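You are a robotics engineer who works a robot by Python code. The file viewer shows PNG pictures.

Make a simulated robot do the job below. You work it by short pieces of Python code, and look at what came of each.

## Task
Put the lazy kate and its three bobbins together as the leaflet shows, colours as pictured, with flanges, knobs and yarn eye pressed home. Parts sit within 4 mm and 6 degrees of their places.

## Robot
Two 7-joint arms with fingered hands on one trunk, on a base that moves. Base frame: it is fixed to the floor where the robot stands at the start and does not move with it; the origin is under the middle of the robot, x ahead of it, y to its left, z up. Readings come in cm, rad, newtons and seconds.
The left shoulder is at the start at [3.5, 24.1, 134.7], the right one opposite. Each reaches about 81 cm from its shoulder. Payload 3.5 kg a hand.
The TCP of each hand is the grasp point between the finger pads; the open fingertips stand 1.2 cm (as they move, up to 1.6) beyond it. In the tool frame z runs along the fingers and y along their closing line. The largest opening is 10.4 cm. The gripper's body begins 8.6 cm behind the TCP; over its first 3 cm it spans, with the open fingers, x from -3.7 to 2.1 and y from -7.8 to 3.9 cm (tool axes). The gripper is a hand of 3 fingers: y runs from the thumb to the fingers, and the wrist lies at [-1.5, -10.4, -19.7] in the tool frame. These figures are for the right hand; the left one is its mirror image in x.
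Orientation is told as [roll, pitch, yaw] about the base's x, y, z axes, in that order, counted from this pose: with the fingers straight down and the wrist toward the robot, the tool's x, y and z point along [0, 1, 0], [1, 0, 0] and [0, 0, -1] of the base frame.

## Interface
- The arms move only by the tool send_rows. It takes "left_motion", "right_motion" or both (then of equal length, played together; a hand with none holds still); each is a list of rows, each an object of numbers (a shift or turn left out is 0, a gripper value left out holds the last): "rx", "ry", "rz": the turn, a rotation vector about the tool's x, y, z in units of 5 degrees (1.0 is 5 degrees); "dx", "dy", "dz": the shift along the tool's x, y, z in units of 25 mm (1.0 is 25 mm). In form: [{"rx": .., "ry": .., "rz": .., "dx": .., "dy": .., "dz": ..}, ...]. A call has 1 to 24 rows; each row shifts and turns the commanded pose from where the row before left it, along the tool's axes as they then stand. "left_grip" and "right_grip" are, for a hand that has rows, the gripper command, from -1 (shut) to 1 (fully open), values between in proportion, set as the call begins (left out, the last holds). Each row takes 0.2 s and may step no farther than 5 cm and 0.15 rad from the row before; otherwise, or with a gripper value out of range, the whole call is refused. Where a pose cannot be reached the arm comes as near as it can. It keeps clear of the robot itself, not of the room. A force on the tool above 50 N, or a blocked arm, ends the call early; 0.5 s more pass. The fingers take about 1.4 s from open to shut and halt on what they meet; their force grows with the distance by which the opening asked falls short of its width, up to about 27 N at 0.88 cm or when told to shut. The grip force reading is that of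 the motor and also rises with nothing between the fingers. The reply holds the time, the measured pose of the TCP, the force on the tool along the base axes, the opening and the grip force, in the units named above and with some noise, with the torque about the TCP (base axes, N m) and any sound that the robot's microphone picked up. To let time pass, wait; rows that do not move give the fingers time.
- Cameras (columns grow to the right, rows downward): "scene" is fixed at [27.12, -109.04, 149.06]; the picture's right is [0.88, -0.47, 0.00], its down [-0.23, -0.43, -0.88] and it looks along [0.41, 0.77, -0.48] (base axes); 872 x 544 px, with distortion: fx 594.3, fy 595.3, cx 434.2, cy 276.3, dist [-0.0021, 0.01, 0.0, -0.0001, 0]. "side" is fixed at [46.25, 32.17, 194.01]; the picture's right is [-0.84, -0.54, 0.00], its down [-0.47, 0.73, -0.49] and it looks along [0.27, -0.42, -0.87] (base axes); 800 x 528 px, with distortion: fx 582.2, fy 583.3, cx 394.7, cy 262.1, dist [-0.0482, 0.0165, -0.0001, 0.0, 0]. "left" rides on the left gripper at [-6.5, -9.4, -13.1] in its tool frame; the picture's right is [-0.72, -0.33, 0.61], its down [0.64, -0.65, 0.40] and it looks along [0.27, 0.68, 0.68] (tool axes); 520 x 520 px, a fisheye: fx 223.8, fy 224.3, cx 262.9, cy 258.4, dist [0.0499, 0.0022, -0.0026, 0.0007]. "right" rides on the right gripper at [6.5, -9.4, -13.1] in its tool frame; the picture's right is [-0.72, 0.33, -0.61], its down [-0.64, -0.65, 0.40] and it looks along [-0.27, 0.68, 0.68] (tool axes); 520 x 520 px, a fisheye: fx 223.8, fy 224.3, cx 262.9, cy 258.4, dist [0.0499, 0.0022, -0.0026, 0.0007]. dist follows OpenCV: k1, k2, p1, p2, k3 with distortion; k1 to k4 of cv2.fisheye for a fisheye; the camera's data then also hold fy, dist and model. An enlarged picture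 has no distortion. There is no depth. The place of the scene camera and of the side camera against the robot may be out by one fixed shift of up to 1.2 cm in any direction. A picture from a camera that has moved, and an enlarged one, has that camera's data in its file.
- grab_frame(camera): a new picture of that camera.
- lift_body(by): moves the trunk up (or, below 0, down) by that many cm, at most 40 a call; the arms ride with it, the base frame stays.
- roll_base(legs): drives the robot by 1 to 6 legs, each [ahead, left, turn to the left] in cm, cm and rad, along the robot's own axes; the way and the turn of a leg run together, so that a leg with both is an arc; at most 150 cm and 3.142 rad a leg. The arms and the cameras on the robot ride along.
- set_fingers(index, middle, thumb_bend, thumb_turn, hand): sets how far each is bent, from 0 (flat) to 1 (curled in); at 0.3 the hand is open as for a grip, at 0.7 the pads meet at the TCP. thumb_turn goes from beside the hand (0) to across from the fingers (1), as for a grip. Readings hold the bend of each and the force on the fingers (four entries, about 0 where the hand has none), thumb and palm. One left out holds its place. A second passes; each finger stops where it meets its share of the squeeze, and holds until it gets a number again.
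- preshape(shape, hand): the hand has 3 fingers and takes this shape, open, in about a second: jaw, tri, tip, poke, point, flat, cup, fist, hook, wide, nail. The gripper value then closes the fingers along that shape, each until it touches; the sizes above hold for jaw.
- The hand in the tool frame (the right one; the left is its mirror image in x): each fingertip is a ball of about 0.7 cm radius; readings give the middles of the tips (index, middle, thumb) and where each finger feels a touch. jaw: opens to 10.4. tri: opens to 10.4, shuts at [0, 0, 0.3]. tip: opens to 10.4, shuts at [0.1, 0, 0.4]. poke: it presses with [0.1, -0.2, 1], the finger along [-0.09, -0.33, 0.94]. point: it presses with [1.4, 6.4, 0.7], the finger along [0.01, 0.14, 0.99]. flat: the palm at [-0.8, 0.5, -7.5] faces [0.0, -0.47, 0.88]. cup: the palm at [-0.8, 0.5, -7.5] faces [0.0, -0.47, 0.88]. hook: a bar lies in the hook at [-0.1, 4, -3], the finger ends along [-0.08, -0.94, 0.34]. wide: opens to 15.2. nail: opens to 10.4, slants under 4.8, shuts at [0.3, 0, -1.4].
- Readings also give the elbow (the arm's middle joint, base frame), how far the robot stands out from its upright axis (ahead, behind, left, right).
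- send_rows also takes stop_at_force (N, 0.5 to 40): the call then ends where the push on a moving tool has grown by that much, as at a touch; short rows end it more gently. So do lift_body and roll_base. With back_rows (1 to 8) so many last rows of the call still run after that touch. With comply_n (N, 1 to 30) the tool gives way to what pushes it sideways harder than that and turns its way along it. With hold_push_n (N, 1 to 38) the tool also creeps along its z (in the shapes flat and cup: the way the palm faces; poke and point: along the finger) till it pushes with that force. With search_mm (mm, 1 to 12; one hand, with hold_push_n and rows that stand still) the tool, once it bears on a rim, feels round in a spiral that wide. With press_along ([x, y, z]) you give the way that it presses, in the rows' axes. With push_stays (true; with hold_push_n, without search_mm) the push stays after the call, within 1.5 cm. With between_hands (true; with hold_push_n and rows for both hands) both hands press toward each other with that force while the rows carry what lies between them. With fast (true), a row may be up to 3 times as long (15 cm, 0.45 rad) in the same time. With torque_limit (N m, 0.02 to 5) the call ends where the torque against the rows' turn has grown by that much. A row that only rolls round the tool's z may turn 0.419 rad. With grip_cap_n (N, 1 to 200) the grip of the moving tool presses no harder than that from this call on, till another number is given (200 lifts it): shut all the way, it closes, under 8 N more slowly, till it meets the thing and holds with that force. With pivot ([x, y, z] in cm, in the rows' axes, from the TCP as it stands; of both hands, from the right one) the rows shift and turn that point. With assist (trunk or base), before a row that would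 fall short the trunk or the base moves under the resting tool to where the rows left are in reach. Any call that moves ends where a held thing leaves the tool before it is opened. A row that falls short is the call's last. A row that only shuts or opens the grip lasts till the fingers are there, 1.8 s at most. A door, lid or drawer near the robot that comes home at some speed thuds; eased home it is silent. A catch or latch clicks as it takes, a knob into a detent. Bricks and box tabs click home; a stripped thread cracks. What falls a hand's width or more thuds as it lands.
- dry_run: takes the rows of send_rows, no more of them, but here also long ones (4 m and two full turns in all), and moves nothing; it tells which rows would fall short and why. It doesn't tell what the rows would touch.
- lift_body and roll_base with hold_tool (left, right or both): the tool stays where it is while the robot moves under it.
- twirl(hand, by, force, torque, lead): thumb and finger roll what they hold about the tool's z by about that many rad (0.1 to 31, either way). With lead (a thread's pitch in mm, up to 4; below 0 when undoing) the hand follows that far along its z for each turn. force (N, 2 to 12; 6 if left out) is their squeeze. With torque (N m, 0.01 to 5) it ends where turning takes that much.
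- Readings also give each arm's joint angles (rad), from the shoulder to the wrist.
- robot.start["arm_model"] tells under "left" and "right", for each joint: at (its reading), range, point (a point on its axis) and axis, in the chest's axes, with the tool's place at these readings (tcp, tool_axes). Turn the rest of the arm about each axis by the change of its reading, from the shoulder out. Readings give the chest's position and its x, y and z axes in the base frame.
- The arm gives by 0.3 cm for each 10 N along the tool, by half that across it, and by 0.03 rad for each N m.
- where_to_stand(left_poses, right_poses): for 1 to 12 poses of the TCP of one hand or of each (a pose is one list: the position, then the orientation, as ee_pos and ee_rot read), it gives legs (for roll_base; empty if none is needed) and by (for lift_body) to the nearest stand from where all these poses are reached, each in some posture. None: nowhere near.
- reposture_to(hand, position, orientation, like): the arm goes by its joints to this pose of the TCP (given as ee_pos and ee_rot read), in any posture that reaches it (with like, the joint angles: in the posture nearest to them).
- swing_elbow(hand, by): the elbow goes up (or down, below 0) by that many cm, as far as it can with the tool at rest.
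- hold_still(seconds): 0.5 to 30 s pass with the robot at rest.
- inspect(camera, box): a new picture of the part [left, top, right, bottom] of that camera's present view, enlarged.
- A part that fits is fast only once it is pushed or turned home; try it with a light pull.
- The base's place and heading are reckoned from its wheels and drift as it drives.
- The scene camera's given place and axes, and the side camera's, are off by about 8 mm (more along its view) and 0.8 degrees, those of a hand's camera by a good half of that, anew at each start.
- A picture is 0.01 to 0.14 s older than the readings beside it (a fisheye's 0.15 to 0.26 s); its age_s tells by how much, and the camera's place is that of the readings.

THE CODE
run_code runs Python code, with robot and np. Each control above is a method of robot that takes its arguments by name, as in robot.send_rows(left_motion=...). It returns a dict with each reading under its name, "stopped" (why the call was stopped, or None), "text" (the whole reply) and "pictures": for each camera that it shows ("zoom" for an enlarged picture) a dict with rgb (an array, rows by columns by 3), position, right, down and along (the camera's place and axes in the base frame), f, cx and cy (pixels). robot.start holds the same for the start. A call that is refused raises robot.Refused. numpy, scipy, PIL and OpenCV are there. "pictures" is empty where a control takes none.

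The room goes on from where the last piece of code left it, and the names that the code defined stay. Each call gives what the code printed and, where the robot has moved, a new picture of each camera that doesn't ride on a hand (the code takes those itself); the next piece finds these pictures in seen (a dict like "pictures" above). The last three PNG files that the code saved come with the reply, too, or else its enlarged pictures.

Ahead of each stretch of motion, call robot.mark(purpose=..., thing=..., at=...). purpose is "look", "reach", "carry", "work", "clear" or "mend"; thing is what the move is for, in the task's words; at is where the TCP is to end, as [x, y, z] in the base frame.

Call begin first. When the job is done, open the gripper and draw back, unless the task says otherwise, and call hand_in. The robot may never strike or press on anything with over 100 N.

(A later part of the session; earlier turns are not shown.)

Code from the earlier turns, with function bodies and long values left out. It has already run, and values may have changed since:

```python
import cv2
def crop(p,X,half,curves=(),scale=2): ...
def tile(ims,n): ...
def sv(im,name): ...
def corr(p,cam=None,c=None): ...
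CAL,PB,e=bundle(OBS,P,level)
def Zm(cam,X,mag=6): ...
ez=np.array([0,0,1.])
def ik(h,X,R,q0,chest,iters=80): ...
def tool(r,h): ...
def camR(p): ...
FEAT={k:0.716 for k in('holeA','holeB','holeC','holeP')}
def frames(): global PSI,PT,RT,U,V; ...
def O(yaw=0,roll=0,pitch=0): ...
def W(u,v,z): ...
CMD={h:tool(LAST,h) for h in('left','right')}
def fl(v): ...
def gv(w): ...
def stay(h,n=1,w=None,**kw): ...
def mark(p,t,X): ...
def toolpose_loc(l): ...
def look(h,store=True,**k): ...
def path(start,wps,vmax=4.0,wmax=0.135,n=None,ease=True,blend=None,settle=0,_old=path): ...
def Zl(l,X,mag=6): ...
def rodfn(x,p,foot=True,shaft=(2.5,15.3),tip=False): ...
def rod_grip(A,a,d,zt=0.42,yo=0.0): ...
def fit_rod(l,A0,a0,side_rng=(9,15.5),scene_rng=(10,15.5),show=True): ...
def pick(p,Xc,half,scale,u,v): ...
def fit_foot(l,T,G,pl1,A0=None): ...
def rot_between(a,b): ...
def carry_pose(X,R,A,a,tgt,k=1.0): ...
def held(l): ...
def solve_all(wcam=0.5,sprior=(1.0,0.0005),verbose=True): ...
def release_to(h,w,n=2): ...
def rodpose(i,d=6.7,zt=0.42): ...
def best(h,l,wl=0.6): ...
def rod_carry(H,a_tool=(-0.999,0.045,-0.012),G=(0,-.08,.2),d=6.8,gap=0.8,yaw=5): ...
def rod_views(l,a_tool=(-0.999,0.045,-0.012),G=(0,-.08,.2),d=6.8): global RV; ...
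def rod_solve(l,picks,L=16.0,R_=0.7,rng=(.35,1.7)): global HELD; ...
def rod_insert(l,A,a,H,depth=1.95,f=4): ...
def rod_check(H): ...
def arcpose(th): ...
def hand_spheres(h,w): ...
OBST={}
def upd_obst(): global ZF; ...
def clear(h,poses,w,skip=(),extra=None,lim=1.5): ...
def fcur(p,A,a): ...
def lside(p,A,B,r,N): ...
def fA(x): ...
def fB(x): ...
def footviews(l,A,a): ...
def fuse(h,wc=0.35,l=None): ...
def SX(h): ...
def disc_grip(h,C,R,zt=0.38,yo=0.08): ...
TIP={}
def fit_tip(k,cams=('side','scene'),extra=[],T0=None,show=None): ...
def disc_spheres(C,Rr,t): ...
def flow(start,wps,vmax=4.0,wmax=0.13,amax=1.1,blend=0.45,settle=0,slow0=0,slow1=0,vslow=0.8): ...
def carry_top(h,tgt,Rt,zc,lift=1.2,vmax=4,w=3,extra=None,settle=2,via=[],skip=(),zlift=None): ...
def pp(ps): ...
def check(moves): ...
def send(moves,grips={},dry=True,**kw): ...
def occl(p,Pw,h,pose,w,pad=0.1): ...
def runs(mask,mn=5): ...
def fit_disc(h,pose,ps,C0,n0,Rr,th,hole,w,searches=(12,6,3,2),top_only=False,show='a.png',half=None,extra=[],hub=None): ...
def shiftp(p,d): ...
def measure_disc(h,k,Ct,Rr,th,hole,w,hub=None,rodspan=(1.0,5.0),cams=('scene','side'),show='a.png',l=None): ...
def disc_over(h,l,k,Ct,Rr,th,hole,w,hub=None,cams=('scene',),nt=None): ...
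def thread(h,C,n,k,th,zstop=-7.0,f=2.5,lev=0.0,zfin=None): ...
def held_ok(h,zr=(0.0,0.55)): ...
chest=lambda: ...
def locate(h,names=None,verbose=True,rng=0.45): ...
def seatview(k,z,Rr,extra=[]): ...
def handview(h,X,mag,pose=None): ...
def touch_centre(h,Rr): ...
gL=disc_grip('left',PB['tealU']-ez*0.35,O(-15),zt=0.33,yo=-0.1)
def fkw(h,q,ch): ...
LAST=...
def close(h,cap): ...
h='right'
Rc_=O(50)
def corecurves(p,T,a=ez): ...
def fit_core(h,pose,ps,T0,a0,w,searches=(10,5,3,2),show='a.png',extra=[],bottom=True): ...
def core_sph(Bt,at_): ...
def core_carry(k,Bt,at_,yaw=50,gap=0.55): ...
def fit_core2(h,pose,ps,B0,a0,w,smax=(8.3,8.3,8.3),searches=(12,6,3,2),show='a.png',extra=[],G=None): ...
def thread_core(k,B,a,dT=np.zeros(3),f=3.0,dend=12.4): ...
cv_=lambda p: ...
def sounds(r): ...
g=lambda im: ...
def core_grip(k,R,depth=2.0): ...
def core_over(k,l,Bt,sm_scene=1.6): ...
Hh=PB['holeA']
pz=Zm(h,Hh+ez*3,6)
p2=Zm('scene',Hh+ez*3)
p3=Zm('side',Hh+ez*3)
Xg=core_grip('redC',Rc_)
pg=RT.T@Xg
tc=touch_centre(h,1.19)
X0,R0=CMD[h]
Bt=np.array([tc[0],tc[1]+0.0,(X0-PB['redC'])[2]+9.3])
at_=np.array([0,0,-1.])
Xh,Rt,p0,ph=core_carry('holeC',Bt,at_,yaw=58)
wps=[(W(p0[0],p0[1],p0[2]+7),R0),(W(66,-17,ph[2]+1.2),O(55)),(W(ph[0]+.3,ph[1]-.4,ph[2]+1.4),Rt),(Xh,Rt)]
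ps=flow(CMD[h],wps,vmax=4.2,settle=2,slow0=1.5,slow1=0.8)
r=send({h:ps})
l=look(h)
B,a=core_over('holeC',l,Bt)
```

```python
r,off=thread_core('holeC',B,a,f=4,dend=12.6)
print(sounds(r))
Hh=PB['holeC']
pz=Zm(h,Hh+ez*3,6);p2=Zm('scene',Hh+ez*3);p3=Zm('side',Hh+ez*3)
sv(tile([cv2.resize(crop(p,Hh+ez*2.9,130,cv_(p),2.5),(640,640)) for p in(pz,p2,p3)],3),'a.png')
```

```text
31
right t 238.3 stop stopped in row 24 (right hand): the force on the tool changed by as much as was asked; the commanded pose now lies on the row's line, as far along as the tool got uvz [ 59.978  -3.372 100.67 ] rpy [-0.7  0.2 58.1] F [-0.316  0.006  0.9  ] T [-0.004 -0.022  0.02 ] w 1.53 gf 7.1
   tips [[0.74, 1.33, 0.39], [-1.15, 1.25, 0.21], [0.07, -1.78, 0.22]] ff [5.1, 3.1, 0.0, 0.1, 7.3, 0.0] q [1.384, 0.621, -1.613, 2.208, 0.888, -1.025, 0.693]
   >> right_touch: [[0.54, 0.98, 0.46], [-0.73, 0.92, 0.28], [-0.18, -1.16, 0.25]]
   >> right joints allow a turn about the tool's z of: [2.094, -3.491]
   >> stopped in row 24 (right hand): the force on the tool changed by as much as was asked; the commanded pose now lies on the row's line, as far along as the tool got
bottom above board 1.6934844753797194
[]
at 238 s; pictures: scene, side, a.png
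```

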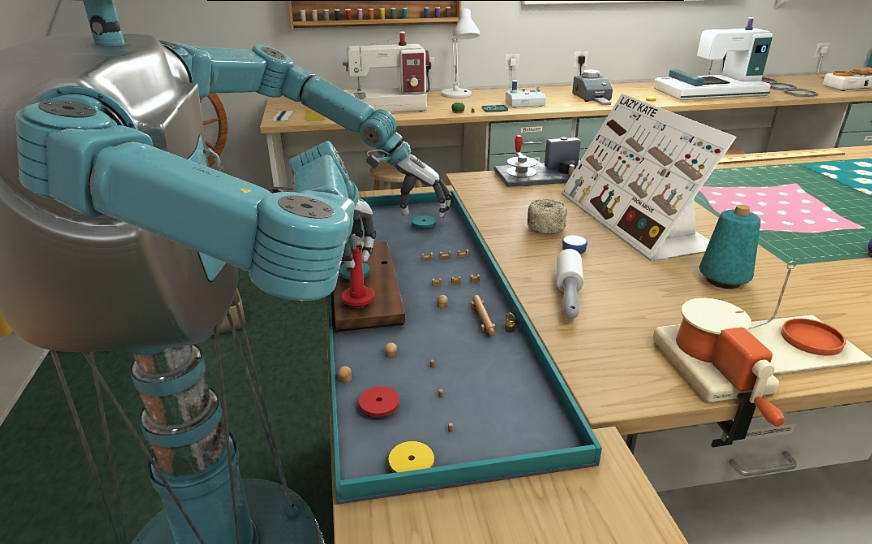

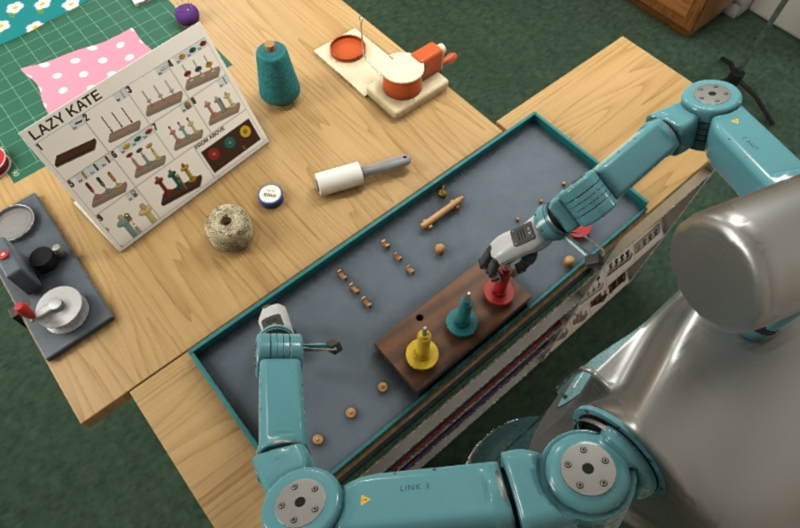

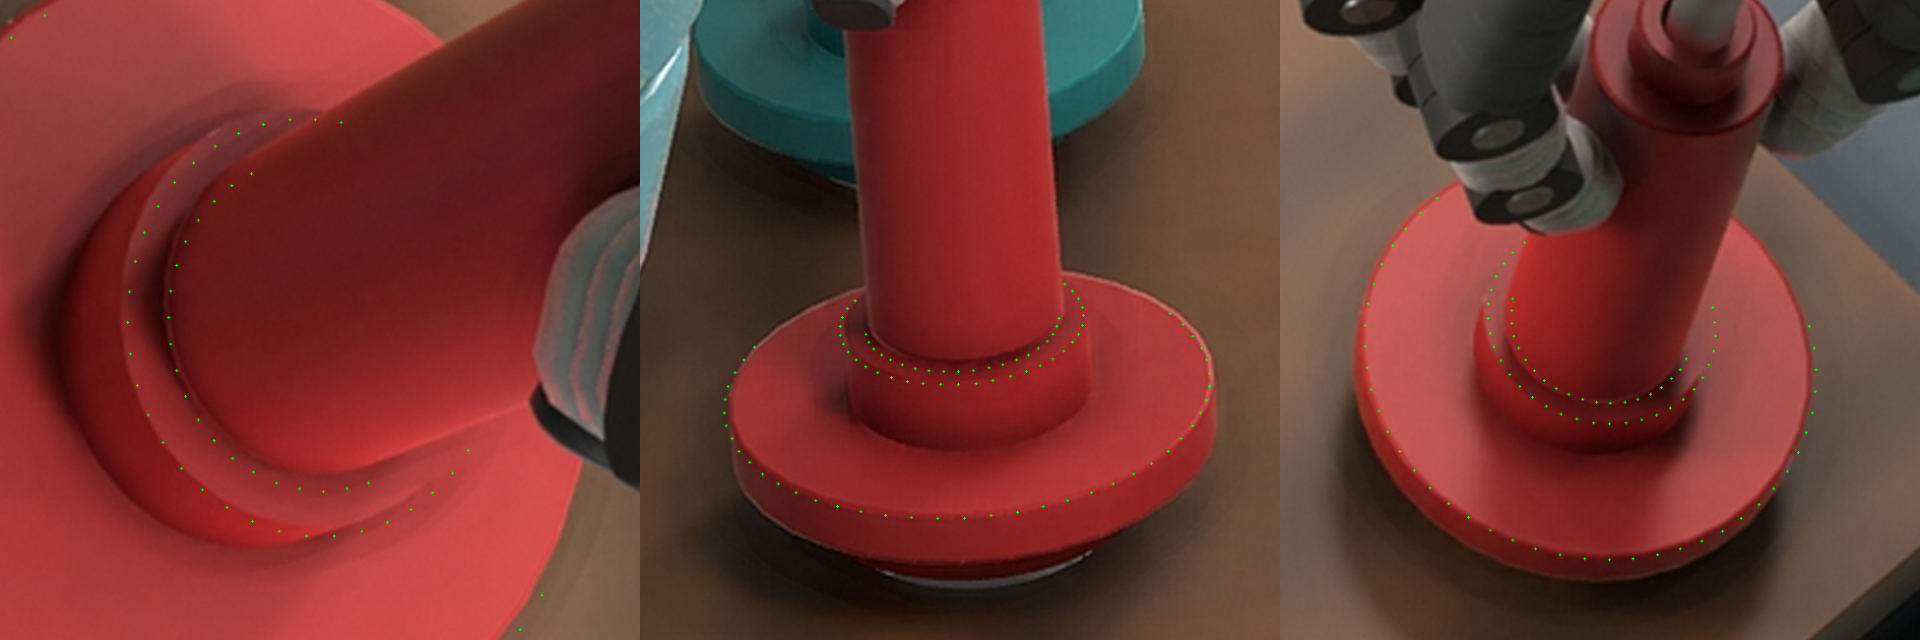

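```python
OBST['coC']=('holeC',1.2,0,11.4)
ll=look('left')
print(RT.T@gL[0] if isinstance(gL,tuple) else RT.T@gL, RT.T@CMD['left'][0], RT.T@PB['tealU'])
poseL=toolpose_loc(ll) if ll is not None else tool(LAST,'left')
psL=[Zl(ll,PB['tealU'],4.2) if ll is not None else Zm('left',PB['tealU'],4.2),Zm('scene',PB['tealU'])]
C,n=fit_disc('left',poseL,psL,PB['tealU'],ez,2.99,0.7,0.445,7.2,searches=(10,5,3,2))
q0=LAST['left_joint angles'];ch=chest()
for nm,X in [('g',PB['tealU']),('up',PB['tealU']+ez*10),('mid',W(68,15,109)),('B hi',TIP['holeB']+ez*3),('B lo',TIP['holeB']-ez*2)]:
    s=nm.ljust(9)
    for yaw in (0,-15,-30,-45,-60):
        q,e,m,el=ik('left',X,O(yaw),q0,ch)
        s+=' | %d: e%.1f m%.2f'%(yaw,e,m)
    print(s)
q0=LAST['right_joint angles']
for nm,X in [('redU',PB['redU']),('up',PB['redU']+ez*12),('yelU',PB['yelU']),('up',PB['yelU']+ez*12),('k3',PB['k3']+ez*1.5),('k3up',PB['k3']+ez*10),('C',TIP['holeC'])]:
    s=nm.ljust(9)
    for yaw in (0,15,30,45,60,75):
        q,e,m,el=ik('right',X,O(yaw),q0,ch)
        s+=' | %d: e%.1f m%.2f'%(yaw,e,m)
    print(s)
```

```text
locate: too few ['tealU']
[78.286 33.994 90.348] [78.286 33.994 92.548] [78.254 34.262 90.368]
disc top [78.253 34.321 90.345] normal [ 0.002 -0.003  1.   ] (0.23, 297, 0.96) in tool [ 0.07  -0.098  2.115] [-0.003  0.001 -1.   ]
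g         | 0: e0.0 m0.97 | -15: e0.0 m1.05 | -30: e0.0 m1.17 | -45: e0.0 m1.08 | -60: e0.0 m0.85
up        | 0: e0.0 m0.80 | -15: e0.0 m0.88 | -30: e0.0 m1.00 | -45: e0.0 m0.97 | -60: e0.0 m0.77
mid       | 0: e0.0 m0.24 | -15: e0.0 m0.26 | -30: e0.0 m0.31 | -45: e0.0 m0.39 | -60: e0.0 m0.49
B hi      | 0: e0.0 m0.09 | -15: e0.0 m0.06 | -30: e0.0 m0.07 | -45: e0.0 m0.11 | -60: e0.0 m0.19
B lo      | 0: e0.0 m0.11 | -15: e0.0 m0.08 | -30: e0.0 m0.09 | -45: e0.0 m0.14 | -60: e0.0 m0.21
redU      | 0: e0.0 m0.24 | 15: e0.0 m0.29 | 30: e0.0 m0.36 | 45: e0.0 m0.45 | 60: e0.0 m0.55 | 75: e0.0 m0.66
up        | 0: e0.0 m0.02 | 15: e0.0 m0.07 | 30: e0.0 m0.15 | 45: e0.0 m0.25 | 60: e0.0 m0.36 | 75: e0.0 m0.47
yelU      | 0: e0.0 m0.51 | 15: e0.0 m0.60 | 30: e0.0 m0.70 | 45: e0.0 m0.82 | 60: e0.0 m0.94 | 75: e0.0 m0.87
up        | 0: e0.0 m0.32 | 15: e0.0 m0.41 | 30: e0.0 m0.52 | 45: e0.0 m0.64 | 60: e0.0 m0.76 | 75: e0.0 m0.79
k3        | 0: e0.0 m0.10 | 15: e0.0 m0.11 | 30: e0.0 m0.16 | 45: e0.0 m0.22 | 60: e0.0 m0.30 | 75: e0.0 m0.40
k3up      | 0: e7.3 m0.00 | 15: e6.2 m0.00 | 30: e2.5 m0.00 | 45: e0.0 m0.04 | 60: e0.0 m0.13 | 75: e0.0 m0.24
C         | 0: e0.0 m0.24 | 15: e0.0 m0.19 | 30: e0.0 m0.18 | 45: e0.0 m0.21 | 60: e0.0 m0.27 | 75: e0.0 m0.36
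at 238 s; pictures: a.png
```

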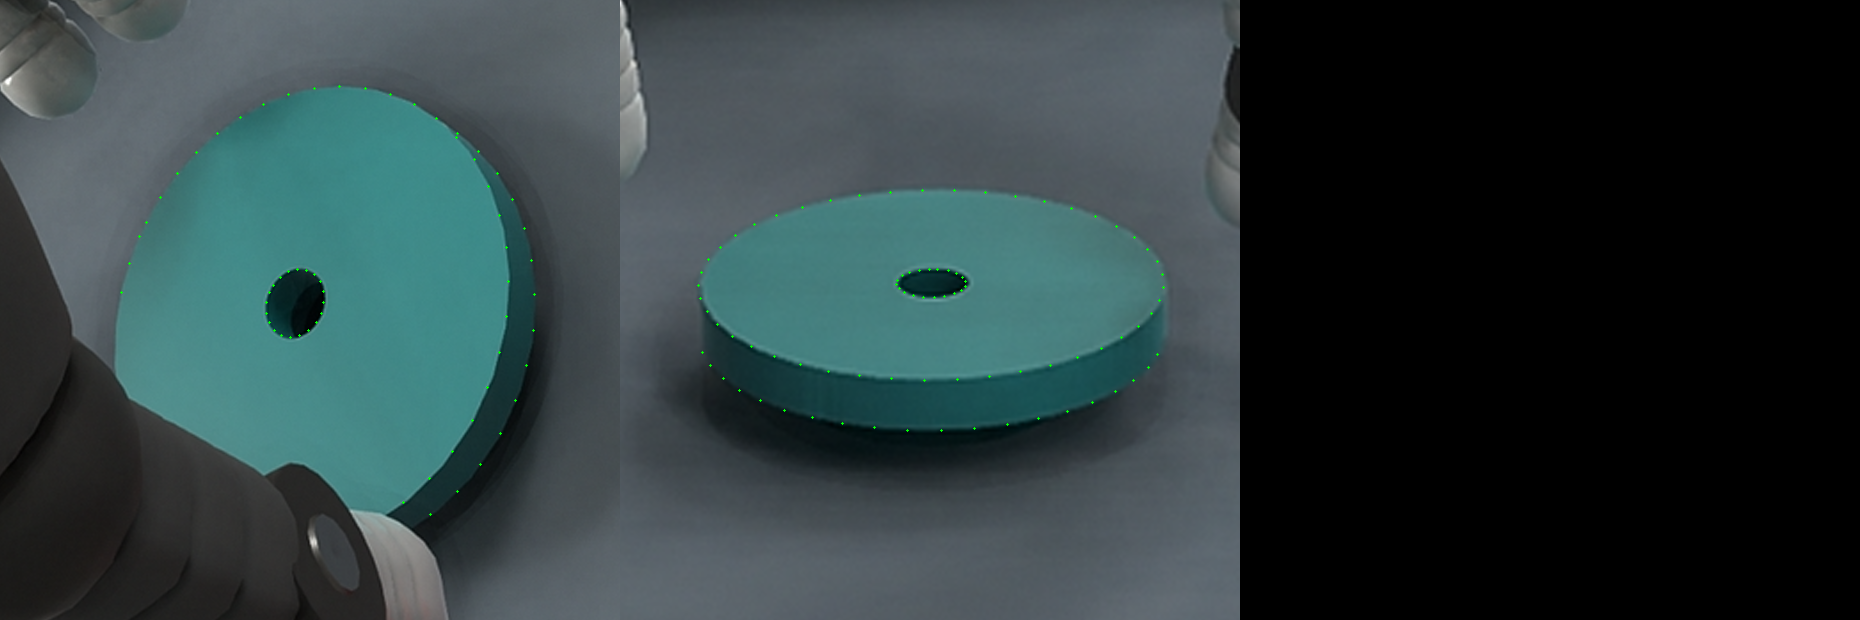

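```python
h='right'
X0,R0=CMD[h]
mark('clear','red core',X0)
r=stay(h,1,w=7.6)
fuse(h);X0,R0=CMD[h]
RgR=O(60);XgR=disc_grip(h,PB['redU']-ez*.35,RgR,zt=0.38,yo=0.0)
p0=RT.T@X0;pg=RT.T@XgR
wps=[(W(p0[0],p0[1],109.3),R0),(W(62,-17,107),RgR),(W(pg[0],pg[1],99),RgR),(XgR+ez*0.35,RgR)]
ps=flow(CMD[h],wps,vmax=4.2,settle=2,slow1=1.5,blend=0.3)
clear(h,ps,7.6)
# left
Xl,Rl=poseL;CMD['left']=(Xl,Rl)
RgL=O(-15);XgL=disc_grip('left',C-ez*.35,RgL,zt=0.38,yo=0.0)
pl=flow(CMD['left'],[(XgL,RgL)],vmax=0.7)
pl=[CMD['left']]*(len(ps)-len(pl)-2)+pl+[pl[-1]]*2
print(len(ps),len(pl))
mark('reach','red and teal upper flanges',XgR)
r=send({h:ps,'left':pl}); print(r['stopped'])
l=look(h)
poseL=tool(LAST,'left')
psL=[Zm('left',PB['tealU'],4.2),Zm('scene',PB['tealU'])]
C,n=fit_disc('left',poseL,psL,C,ez,2.99,0.7,0.445,7.2,searches=(10,5,3,2))
```

```text
off [ 0.    0.   -0.05] [ 1.7 -1.1  2. ]
right t 239.9 stop None uvz [ 59.978  -3.372 100.62 ] rpy [-0.7  0.1 58.2] F [ 0.369 -0.513  1.5  ] T [-0.029 -0.041 -0.01 ] w 7.87 gf 0.1
   tips [[0.68, 4.54, 0.41], [-1.08, 4.5, 0.37], [-0.02, -4.54, 0.26]] ff [0.1, 0.0, 0.0, 0.0, 0.0, 0.0] q [1.384, 0.621, -1.614, 2.208, 0.887, -1.025, 0.691]
   >> left_mean force: [0.22, -0.22, 0.03]
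   >> right_mean force: [0.14, -0.08, 0.6]
   >> right joints allow a turn about the tool's z of: [2.094, -3.491]
clearance right {'redU': (0.76, 18, [0.0, -4.6, 0.2]), 'floor': (0.72, 18, [-1.1, 4.5, 0.4])}
21 21
   off [-0.039 -0.086 -0.038] [ 1.3  6.2 -1.2]
right t 244.2 stop None uvz [ 60.89  -28.959  90.61 ] rpy [ 0.3  0.1 59.9] F [ 0.25  -0.131 -0.4  ] T [-0.001 -0.032  0.01 ] w 7.85 gf 0.2
   tips [[0.68, 4.54, 0.41], [-1.08, 4.5, 0.37], [0.0, -4.78, 0.28]] ff [0.0, 0.0, 0.0, 0.0, 0.0, 0.1] q [1.168, 1.306, -1.674, 1.981, 1.564, -0.522, -0.539]
   >> left_mean force: [-0.36, -0.02, 0.03]
   >> right_mean force: [-0.33, 0.06, -0.28]
   >> left joints allow a turn about the tool's z of: [0.0, -2.443]
   >> right joints allow a turn about the tool's z of: [0.0, -3.142]
   off [-0.063 -0.156  0.135] [-0.4  2.2 -0.2]
left t 244.2 stop None uvz [78.126 33.924 90.51 ] rpy [ -0.1   0.1 -15. ] F [ 0.412  0.024 -0.6  ] T [0.019 0.006 0.05 ] w 7.45 gf 0.1
   tips [[-0.54, 4.31, 0.47], [1.13, 4.25, 0.36], [-0.01, -4.36, 0.33]] ff [0.0, 0.1, 0.1, 0.0, 0.0, 0.0] q [1.349, 1.038, -1.773, 1.48, 1.161, -0.492, 0.443]
   >> left_mean force: [-0.36, -0.02, 0.03]
   >> right_mean force: [-0.33, 0.06, -0.28]
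   >> left joints allow a turn about the tool's z of: [0.0, -2.443]
   >> right joints allow a turn about the tool's z of: [0.0, -3.142]
None
right located ['redU', 'yelU'] [0. 0.] shift [-0.053  0.09   0.042] rot [ 0. -0.  0.]
 cam-based TCP [ 60.698 -28.762  90.76 ]  minus reading [-0.191  0.197  0.15 ] [1.4 0.2 1.6]  minus given [-0.078  0.073  0.042] [0.2 0.1 0.1]  minus CMD [-0.231  0.111  0.112] [2.7 6.4 0.4]
disc top [78.283 34.35  90.336] normal [-0.    -0.003  1.   ] (0.07, 201, 0.92) in tool [0.452 0.042 0.174] [-0.004 -0.002 -1.   ]
at 244 s; pictures: scene, side, a.png
```

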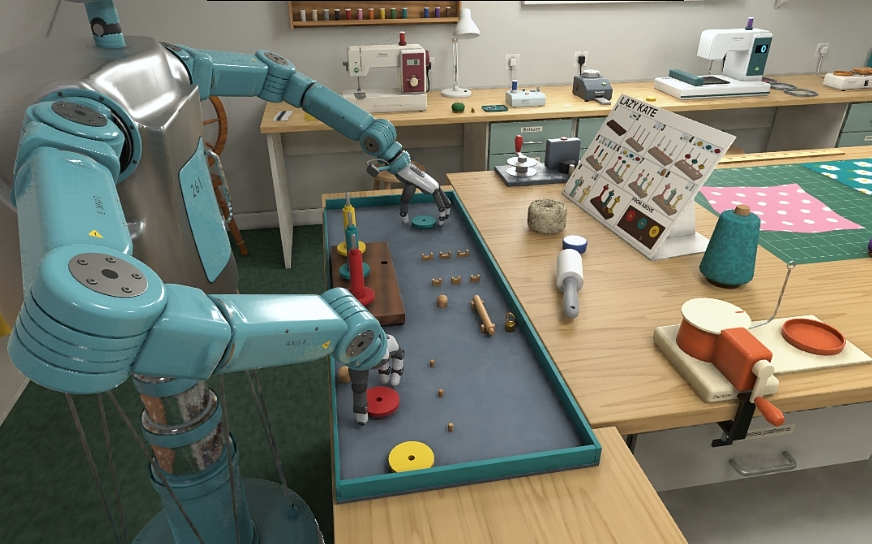

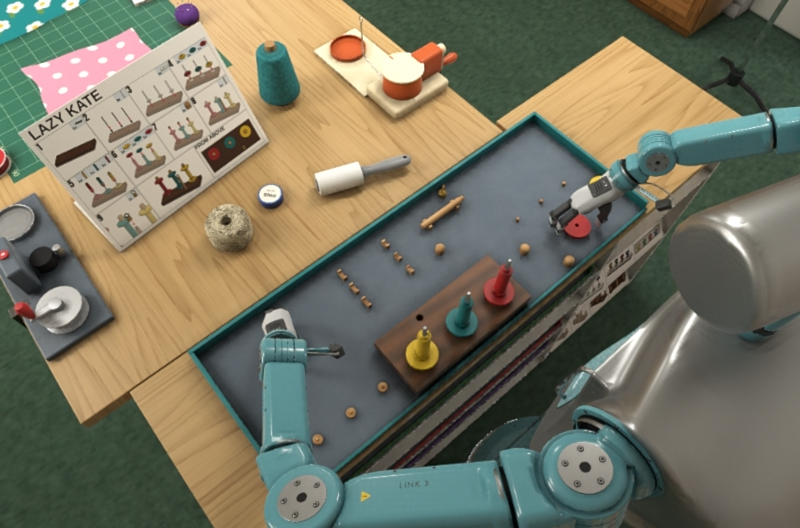

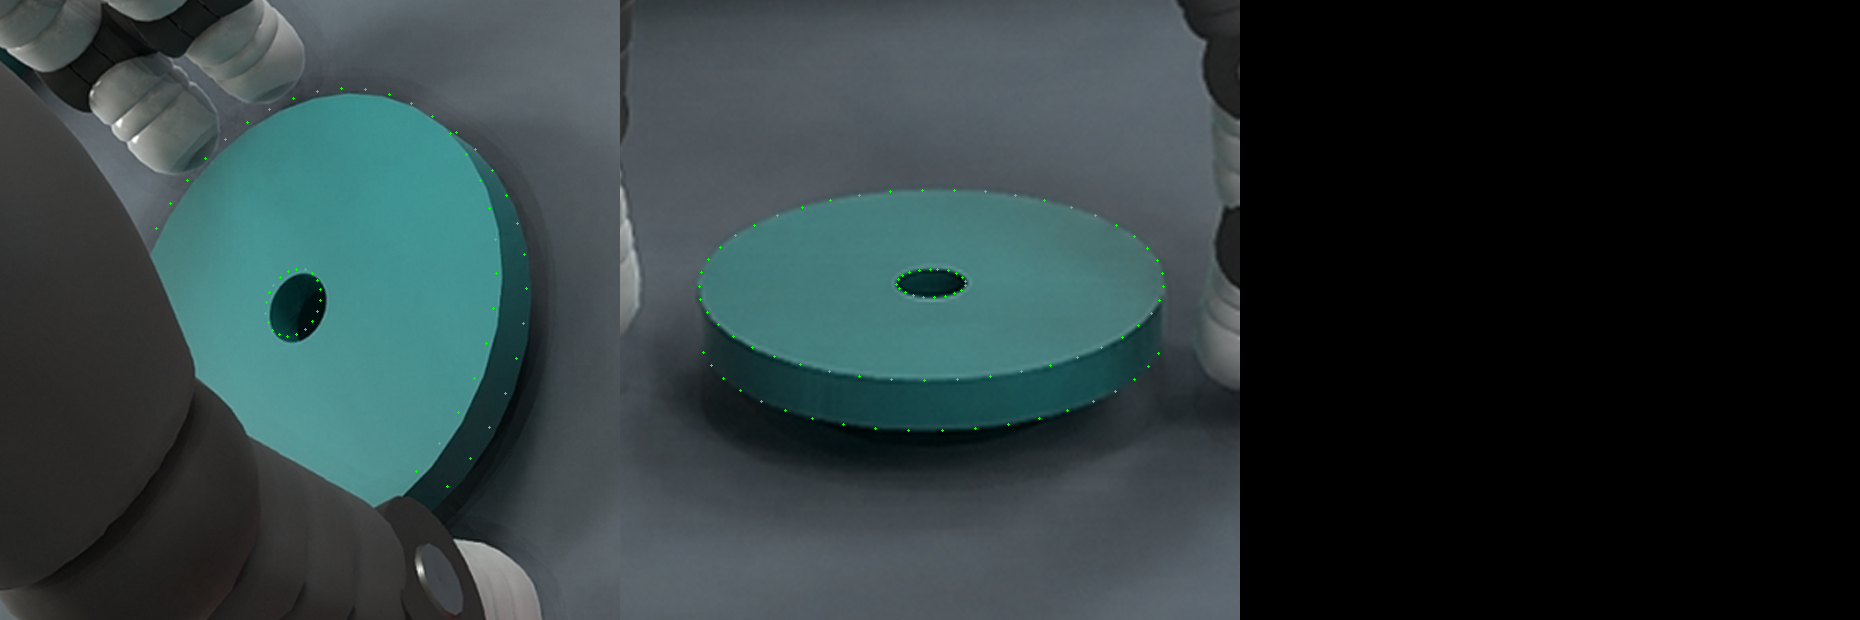

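```python
def given(h):
    f=corr(robot.grab_frame(camera=h)['pictures'][h],h)
    return dict(h=h,raw=f['raw'],pos=f['position'],R=camR(f),ob=[],full=f)
def disc_in_hand(h,C0,w,show=None,n0=ez):
    l=given(h);pose=toolpose_loc(l)
    C,n=fit_disc(h,pose,[Zl(l,C0-ez*.3,4.2)],C0,n0,2.99,0.7,0.445,w,searches=(16,8,4,2,2),show=show)
    return pose[1].T@(C-pose[0]),pose[1].T@n,pose
CtL,ntL,poseL=disc_in_hand('left',PB['tealU'],7.4,'a.png')
CtR,ntR,poseR=disc_in_hand('right',PB['redU'],7.8,'b.png')
print(CtL,CtR)
```

```text
disc top [78.242 34.374 90.258] normal [ 0.001 -0.005  1.   ] (0.21, 120, 1.0) in tool [0.291 0.034 0.185] [-0.004  0.001 -1.   ]
disc top [ 61.192 -29.086  90.27 ] normal [-0.    -0.001  1.   ] (0.21, 122, 1.0) in tool [-0.489 -0.01   0.445] [ 0.006 -0.002 -1.   ]
[0.291 0.034 0.185] [-0.489 -0.01   0.445]
at 244 s; pictures: a.png, b.png
```

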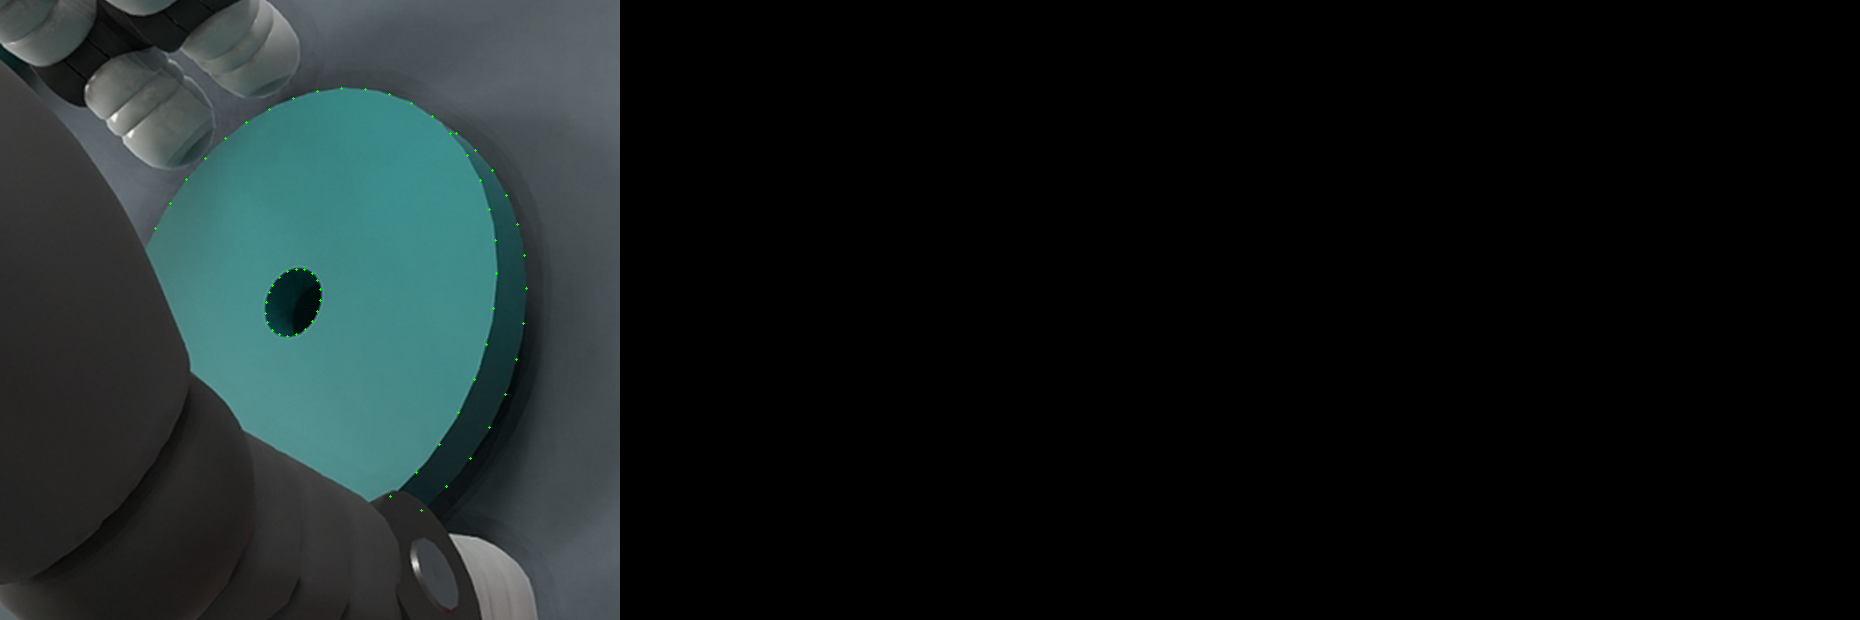

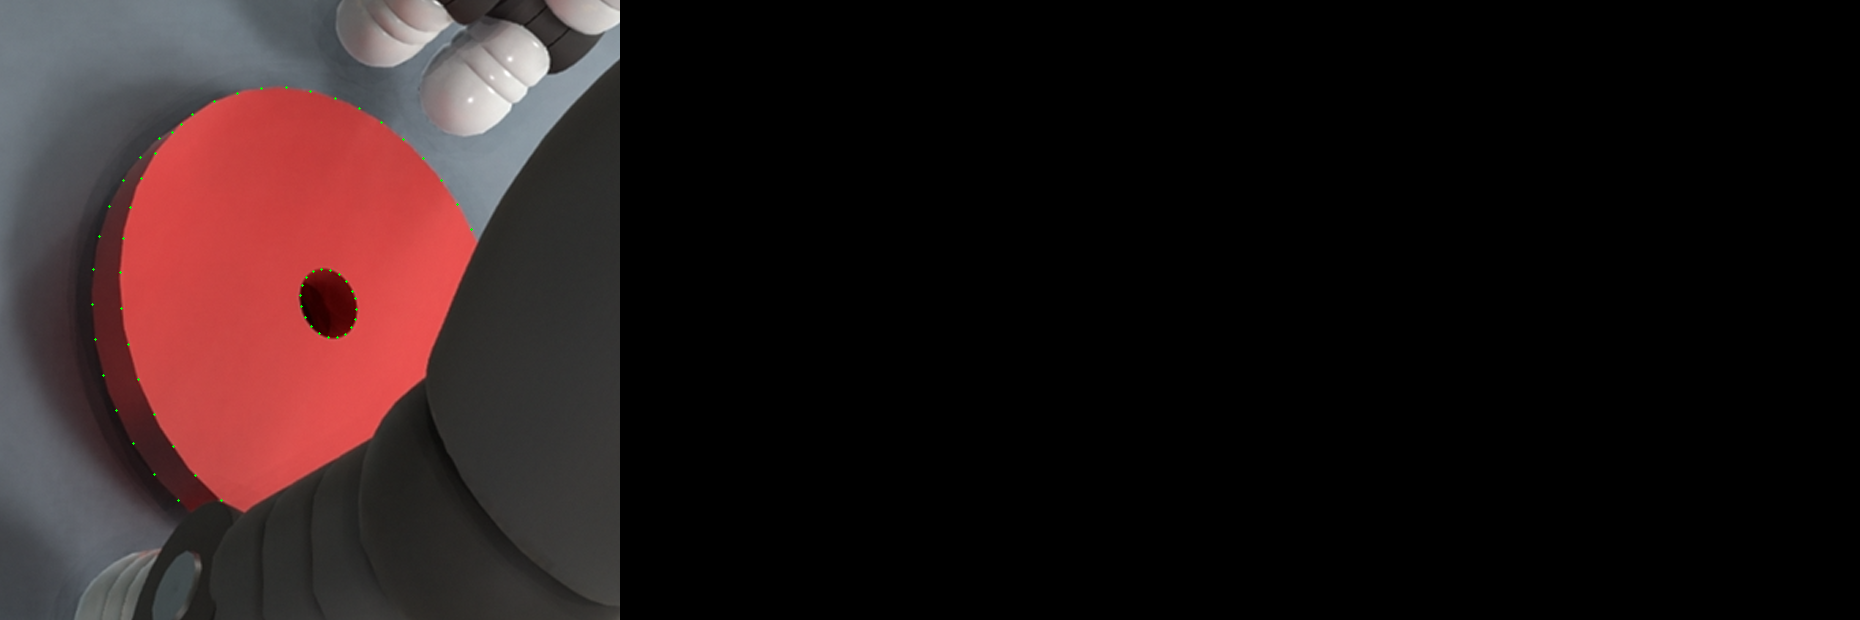

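```python
def trim_to(h,Ct,Cworld,tgt,pose):
    R=pose[1];X=Cworld-R@Ct;CMD[h]=(X,R)
    return (Cworld-R@np.array(tgt),R)
gl=trim_to('left',CtL,PB['tealU'],(0.18,0,0.03),poseL)
gr=trim_to('right',CtR,PB['redU'],(-0.18,0,0.03),poseR)
mark('reach','red and teal upper flanges',gr[0])
r=send({'left':[gl],'right':[gr]})
r=send({'left':[gl],'right':[gr]},{'left':gv(0),'right':gv(0)},grip_cap_n=10)
if min(r['left_finger forces'][4],r['right_finger forces'][4])<5: r=send({'left':[gl]*2,'right':[gr]*2})
CtL,ntL,poseL=disc_in_hand('left',PB['tealU'],5.3,'a.png')
CtR,ntR,poseR=disc_in_hand('right',PB['redU'],5.3,'b.png')
for k in('redU','tealU'): FEAT.pop(k);OBST.pop(k)
```

```text
off [-0.157 -0.093 -0.008] [-1.6  0.2 -3.1]
left t 244.8 stop None uvz [78.051 33.995 90.39 ] rpy [ -0.1   0.1 -15. ] F [ 0.208 -0.668  0.4  ] T [-0.035 -0.021  0.   ] w 7.45 gf 0.0
   tips [[-0.54, 4.31, 0.47], [1.13, 4.25, 0.36], [-0.01, -4.36, 0.33]] ff [0.1, 0.0, 0.1, 0.0, 0.1, 0.1] q [1.347, 1.037, -1.773, 1.477, 1.164, -0.489, 0.436]
   >> left joints allow a turn about the tool's z of: [0.0, -2.443]
   >> right joints allow a turn about the tool's z of: [0.0, -3.142]
   off [ 0.096 -0.074 -0.02 ] [-0.3  1.7 -1.6]
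right t 244.8 stop None uvz [ 61.086 -28.982  90.28 ] rpy [ 0.5  0.1 59.9] F [0.042 0.537 0.   ] T [-0.006  0.019  0.   ] w 7.85 gf 0.0
   tips [[0.68, 4.54, 0.41], [-1.08, 4.5, 0.37], [0.0, -4.78, 0.28]] ff [0.1, 0.0, 0.0, 0.0, 0.0, 0.0] q [1.162, 1.295, -1.672, 1.958, 1.581, -0.518, -0.562]
   >> left joints allow a turn about the tool's z of: [0.0, -2.443]
   >> right joints allow a turn about the tool's z of: [0.0, -3.142]
   off [-0.16  -0.083 -0.008] [-1.6  0.2 -3.1]
left t 246.8 stop None uvz [78.048 34.004 90.39 ] rpy [ -0.1   0.1 -15. ] F [-0.197 -0.376 -0.4  ] T [-0.003  0.01   0.   ] w 4.99 gf 9.7
   tips [[-0.62, 2.98, 0.43], [1.22, 2.86, 0.33], [0.01, -3.77, 0.3]] ff [5.8, 4.5, 0.0, 0.0, 10.1, 0.1] q [1.347, 1.037, -1.773, 1.477, 1.164, -0.489, 0.436]
   >> left_mean force: [-0.01, 0.04, 0.06]
   >> left_touch: [[-0.63, 2.47, 0.32], [1.16, 2.44, 0.45], [-0.02, -3.19, 0.25]]
   >> right_mean force: [0.04, -0.15, -0.09]
   >> right_touch: [[0.45, 2.34, 0.41], [-0.9, 2.36, 0.41], [0.13, -3.31, 0.35]]
   >> left joints allow a turn about the tool's z of: [0.0, -2.443]
   >> right joints allow a turn about the tool's z of: [0.0, -3.142]
   off [ 0.118 -0.077 -0.02 ] [-1.3 -0.1 -1.6]
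right t 246.8 stop None uvz [ 61.108 -28.986  90.28 ] rpy [ 0.3  0.1 59.9] F [ 0.017 -0.728 -0.2  ] T [-0.035  0.01  -0.02 ] w 5.0 gf 9.8
   tips [[0.65, 2.84, 0.38], [-1.11, 2.87, 0.43], [-0.03, -3.76, 0.35]] ff [6.0, 3.8, 0.0, 0.1, 9.7, 0.0] q [1.162, 1.295, -1.672, 1.958, 1.581, -0.518, -0.562]
   >> left_mean force: [-0.01, 0.04, 0.06]
   >> left_touch: [[-0.63, 2.47, 0.32], [1.16, 2.44, 0.45], [-0.02, -3.19, 0.25]]
   >> right_mean force: [0.04, -0.15, -0.09]
   >> right_touch: [[0.45, 2.34, 0.41], [-0.9, 2.36, 0.41], [0.13, -3.31, 0.35]]
   >> left joints allow a turn about the tool's z of: [0.0, -2.443]
   >> right joints allow a turn about the tool's z of: [0.0, -3.142]
disc top [80.331 34.592 87.708] normal [-0.496 -0.148  0.856] (0.36, 43, 0.72) in tool [0.975 1.919 2.592] [-0.272 -0.442 -0.855]
disc top [ 61.107 -29.227  90.08 ] normal [ 0.21  -0.001  0.978] (0.32, 56, 0.82) in tool [-0.214 -0.134  0.223] [-0.175  0.101 -0.979]
at 247 s; pictures: scene, side, a.png, b.png
```

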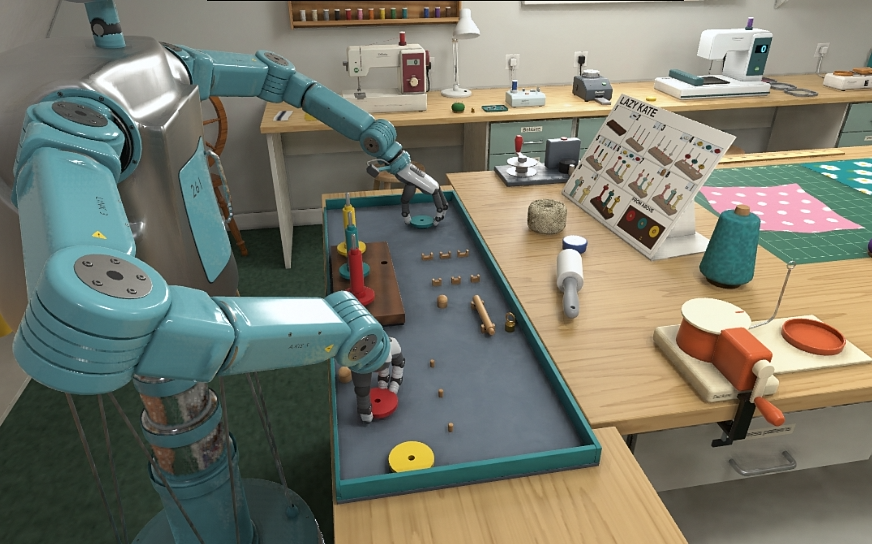

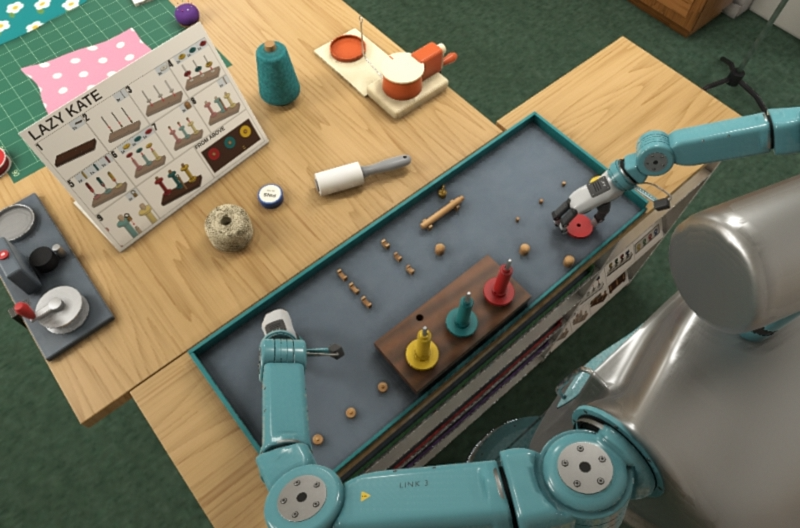

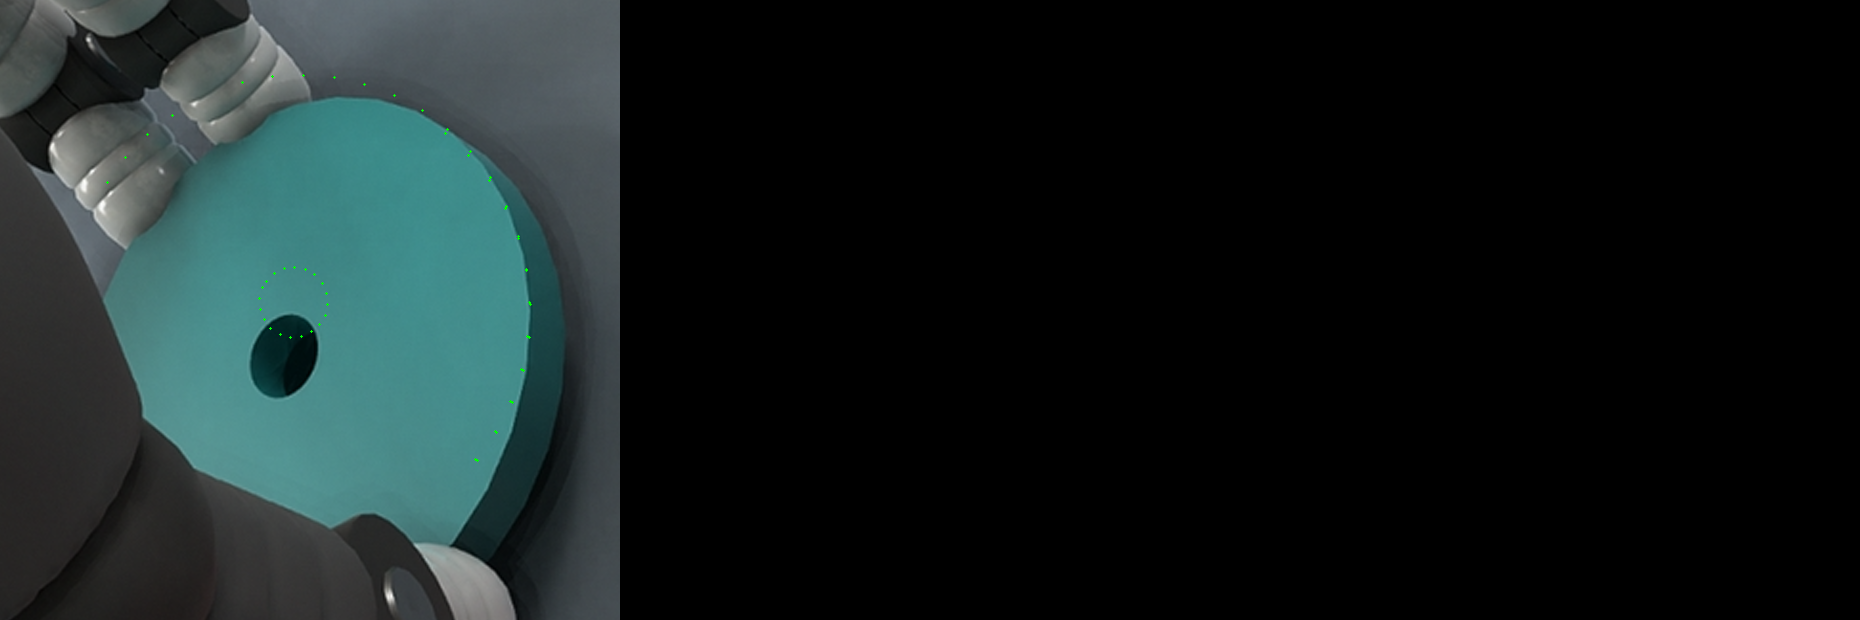

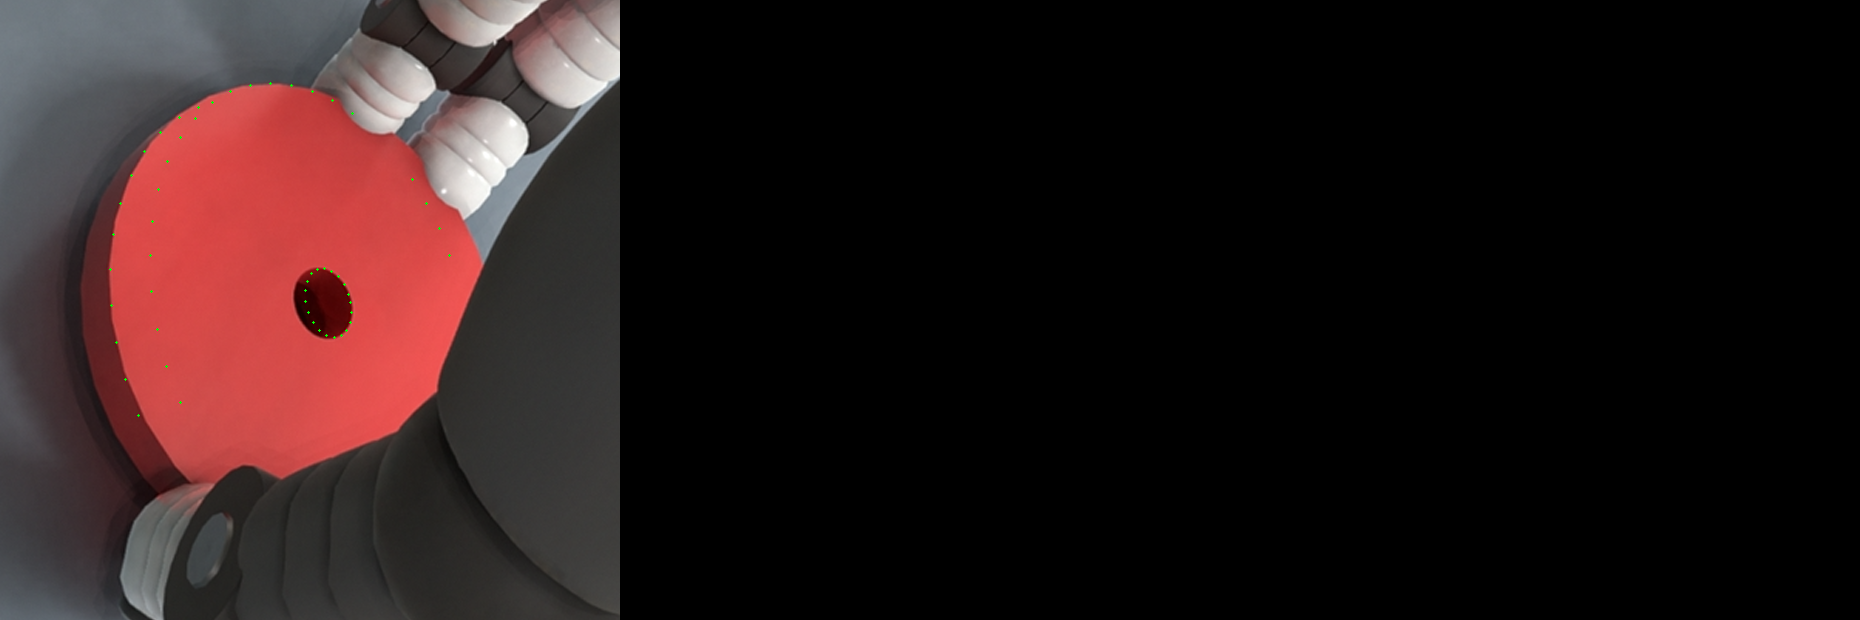

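```python
def disc_held(h,show=None,z0=0.0):
    l=given(h);X,R=pose=toolpose_loc(l);tc=touch_centre(h,2.95)
    C0=X+R@np.array([tc[0],tc[1],z0])
    C,n=fit_disc(h,pose,[Zl(l,C0-ez*.3,4.2)],C0,-R[:,2],2.99,0.7,0.445,5.3,searches=(12,8,4,2,2),show=show)
    return R.T@(C-X),R.T@n,pose
CtL,ntL,poseL=disc_held('left','a.png')
CtR,ntR,poseR=disc_held('right','b.png')
```

```text
disc top [77.831 34.433 90.253] normal [0.005 0.006 1.   ] (0.24, 109, 0.99) in tool [ 0.173 -0.457  0.05 ] [ 0.006  0.002 -1.   ]
disc top [ 60.873 -29.313  90.284] normal [0.01  0.001 1.   ] (0.23, 99, 0.98) in tool [-0.052 -0.325  0.021] [-0.001  0.003 -1.   ]
at 247 s; pictures: a.png, b.png
```

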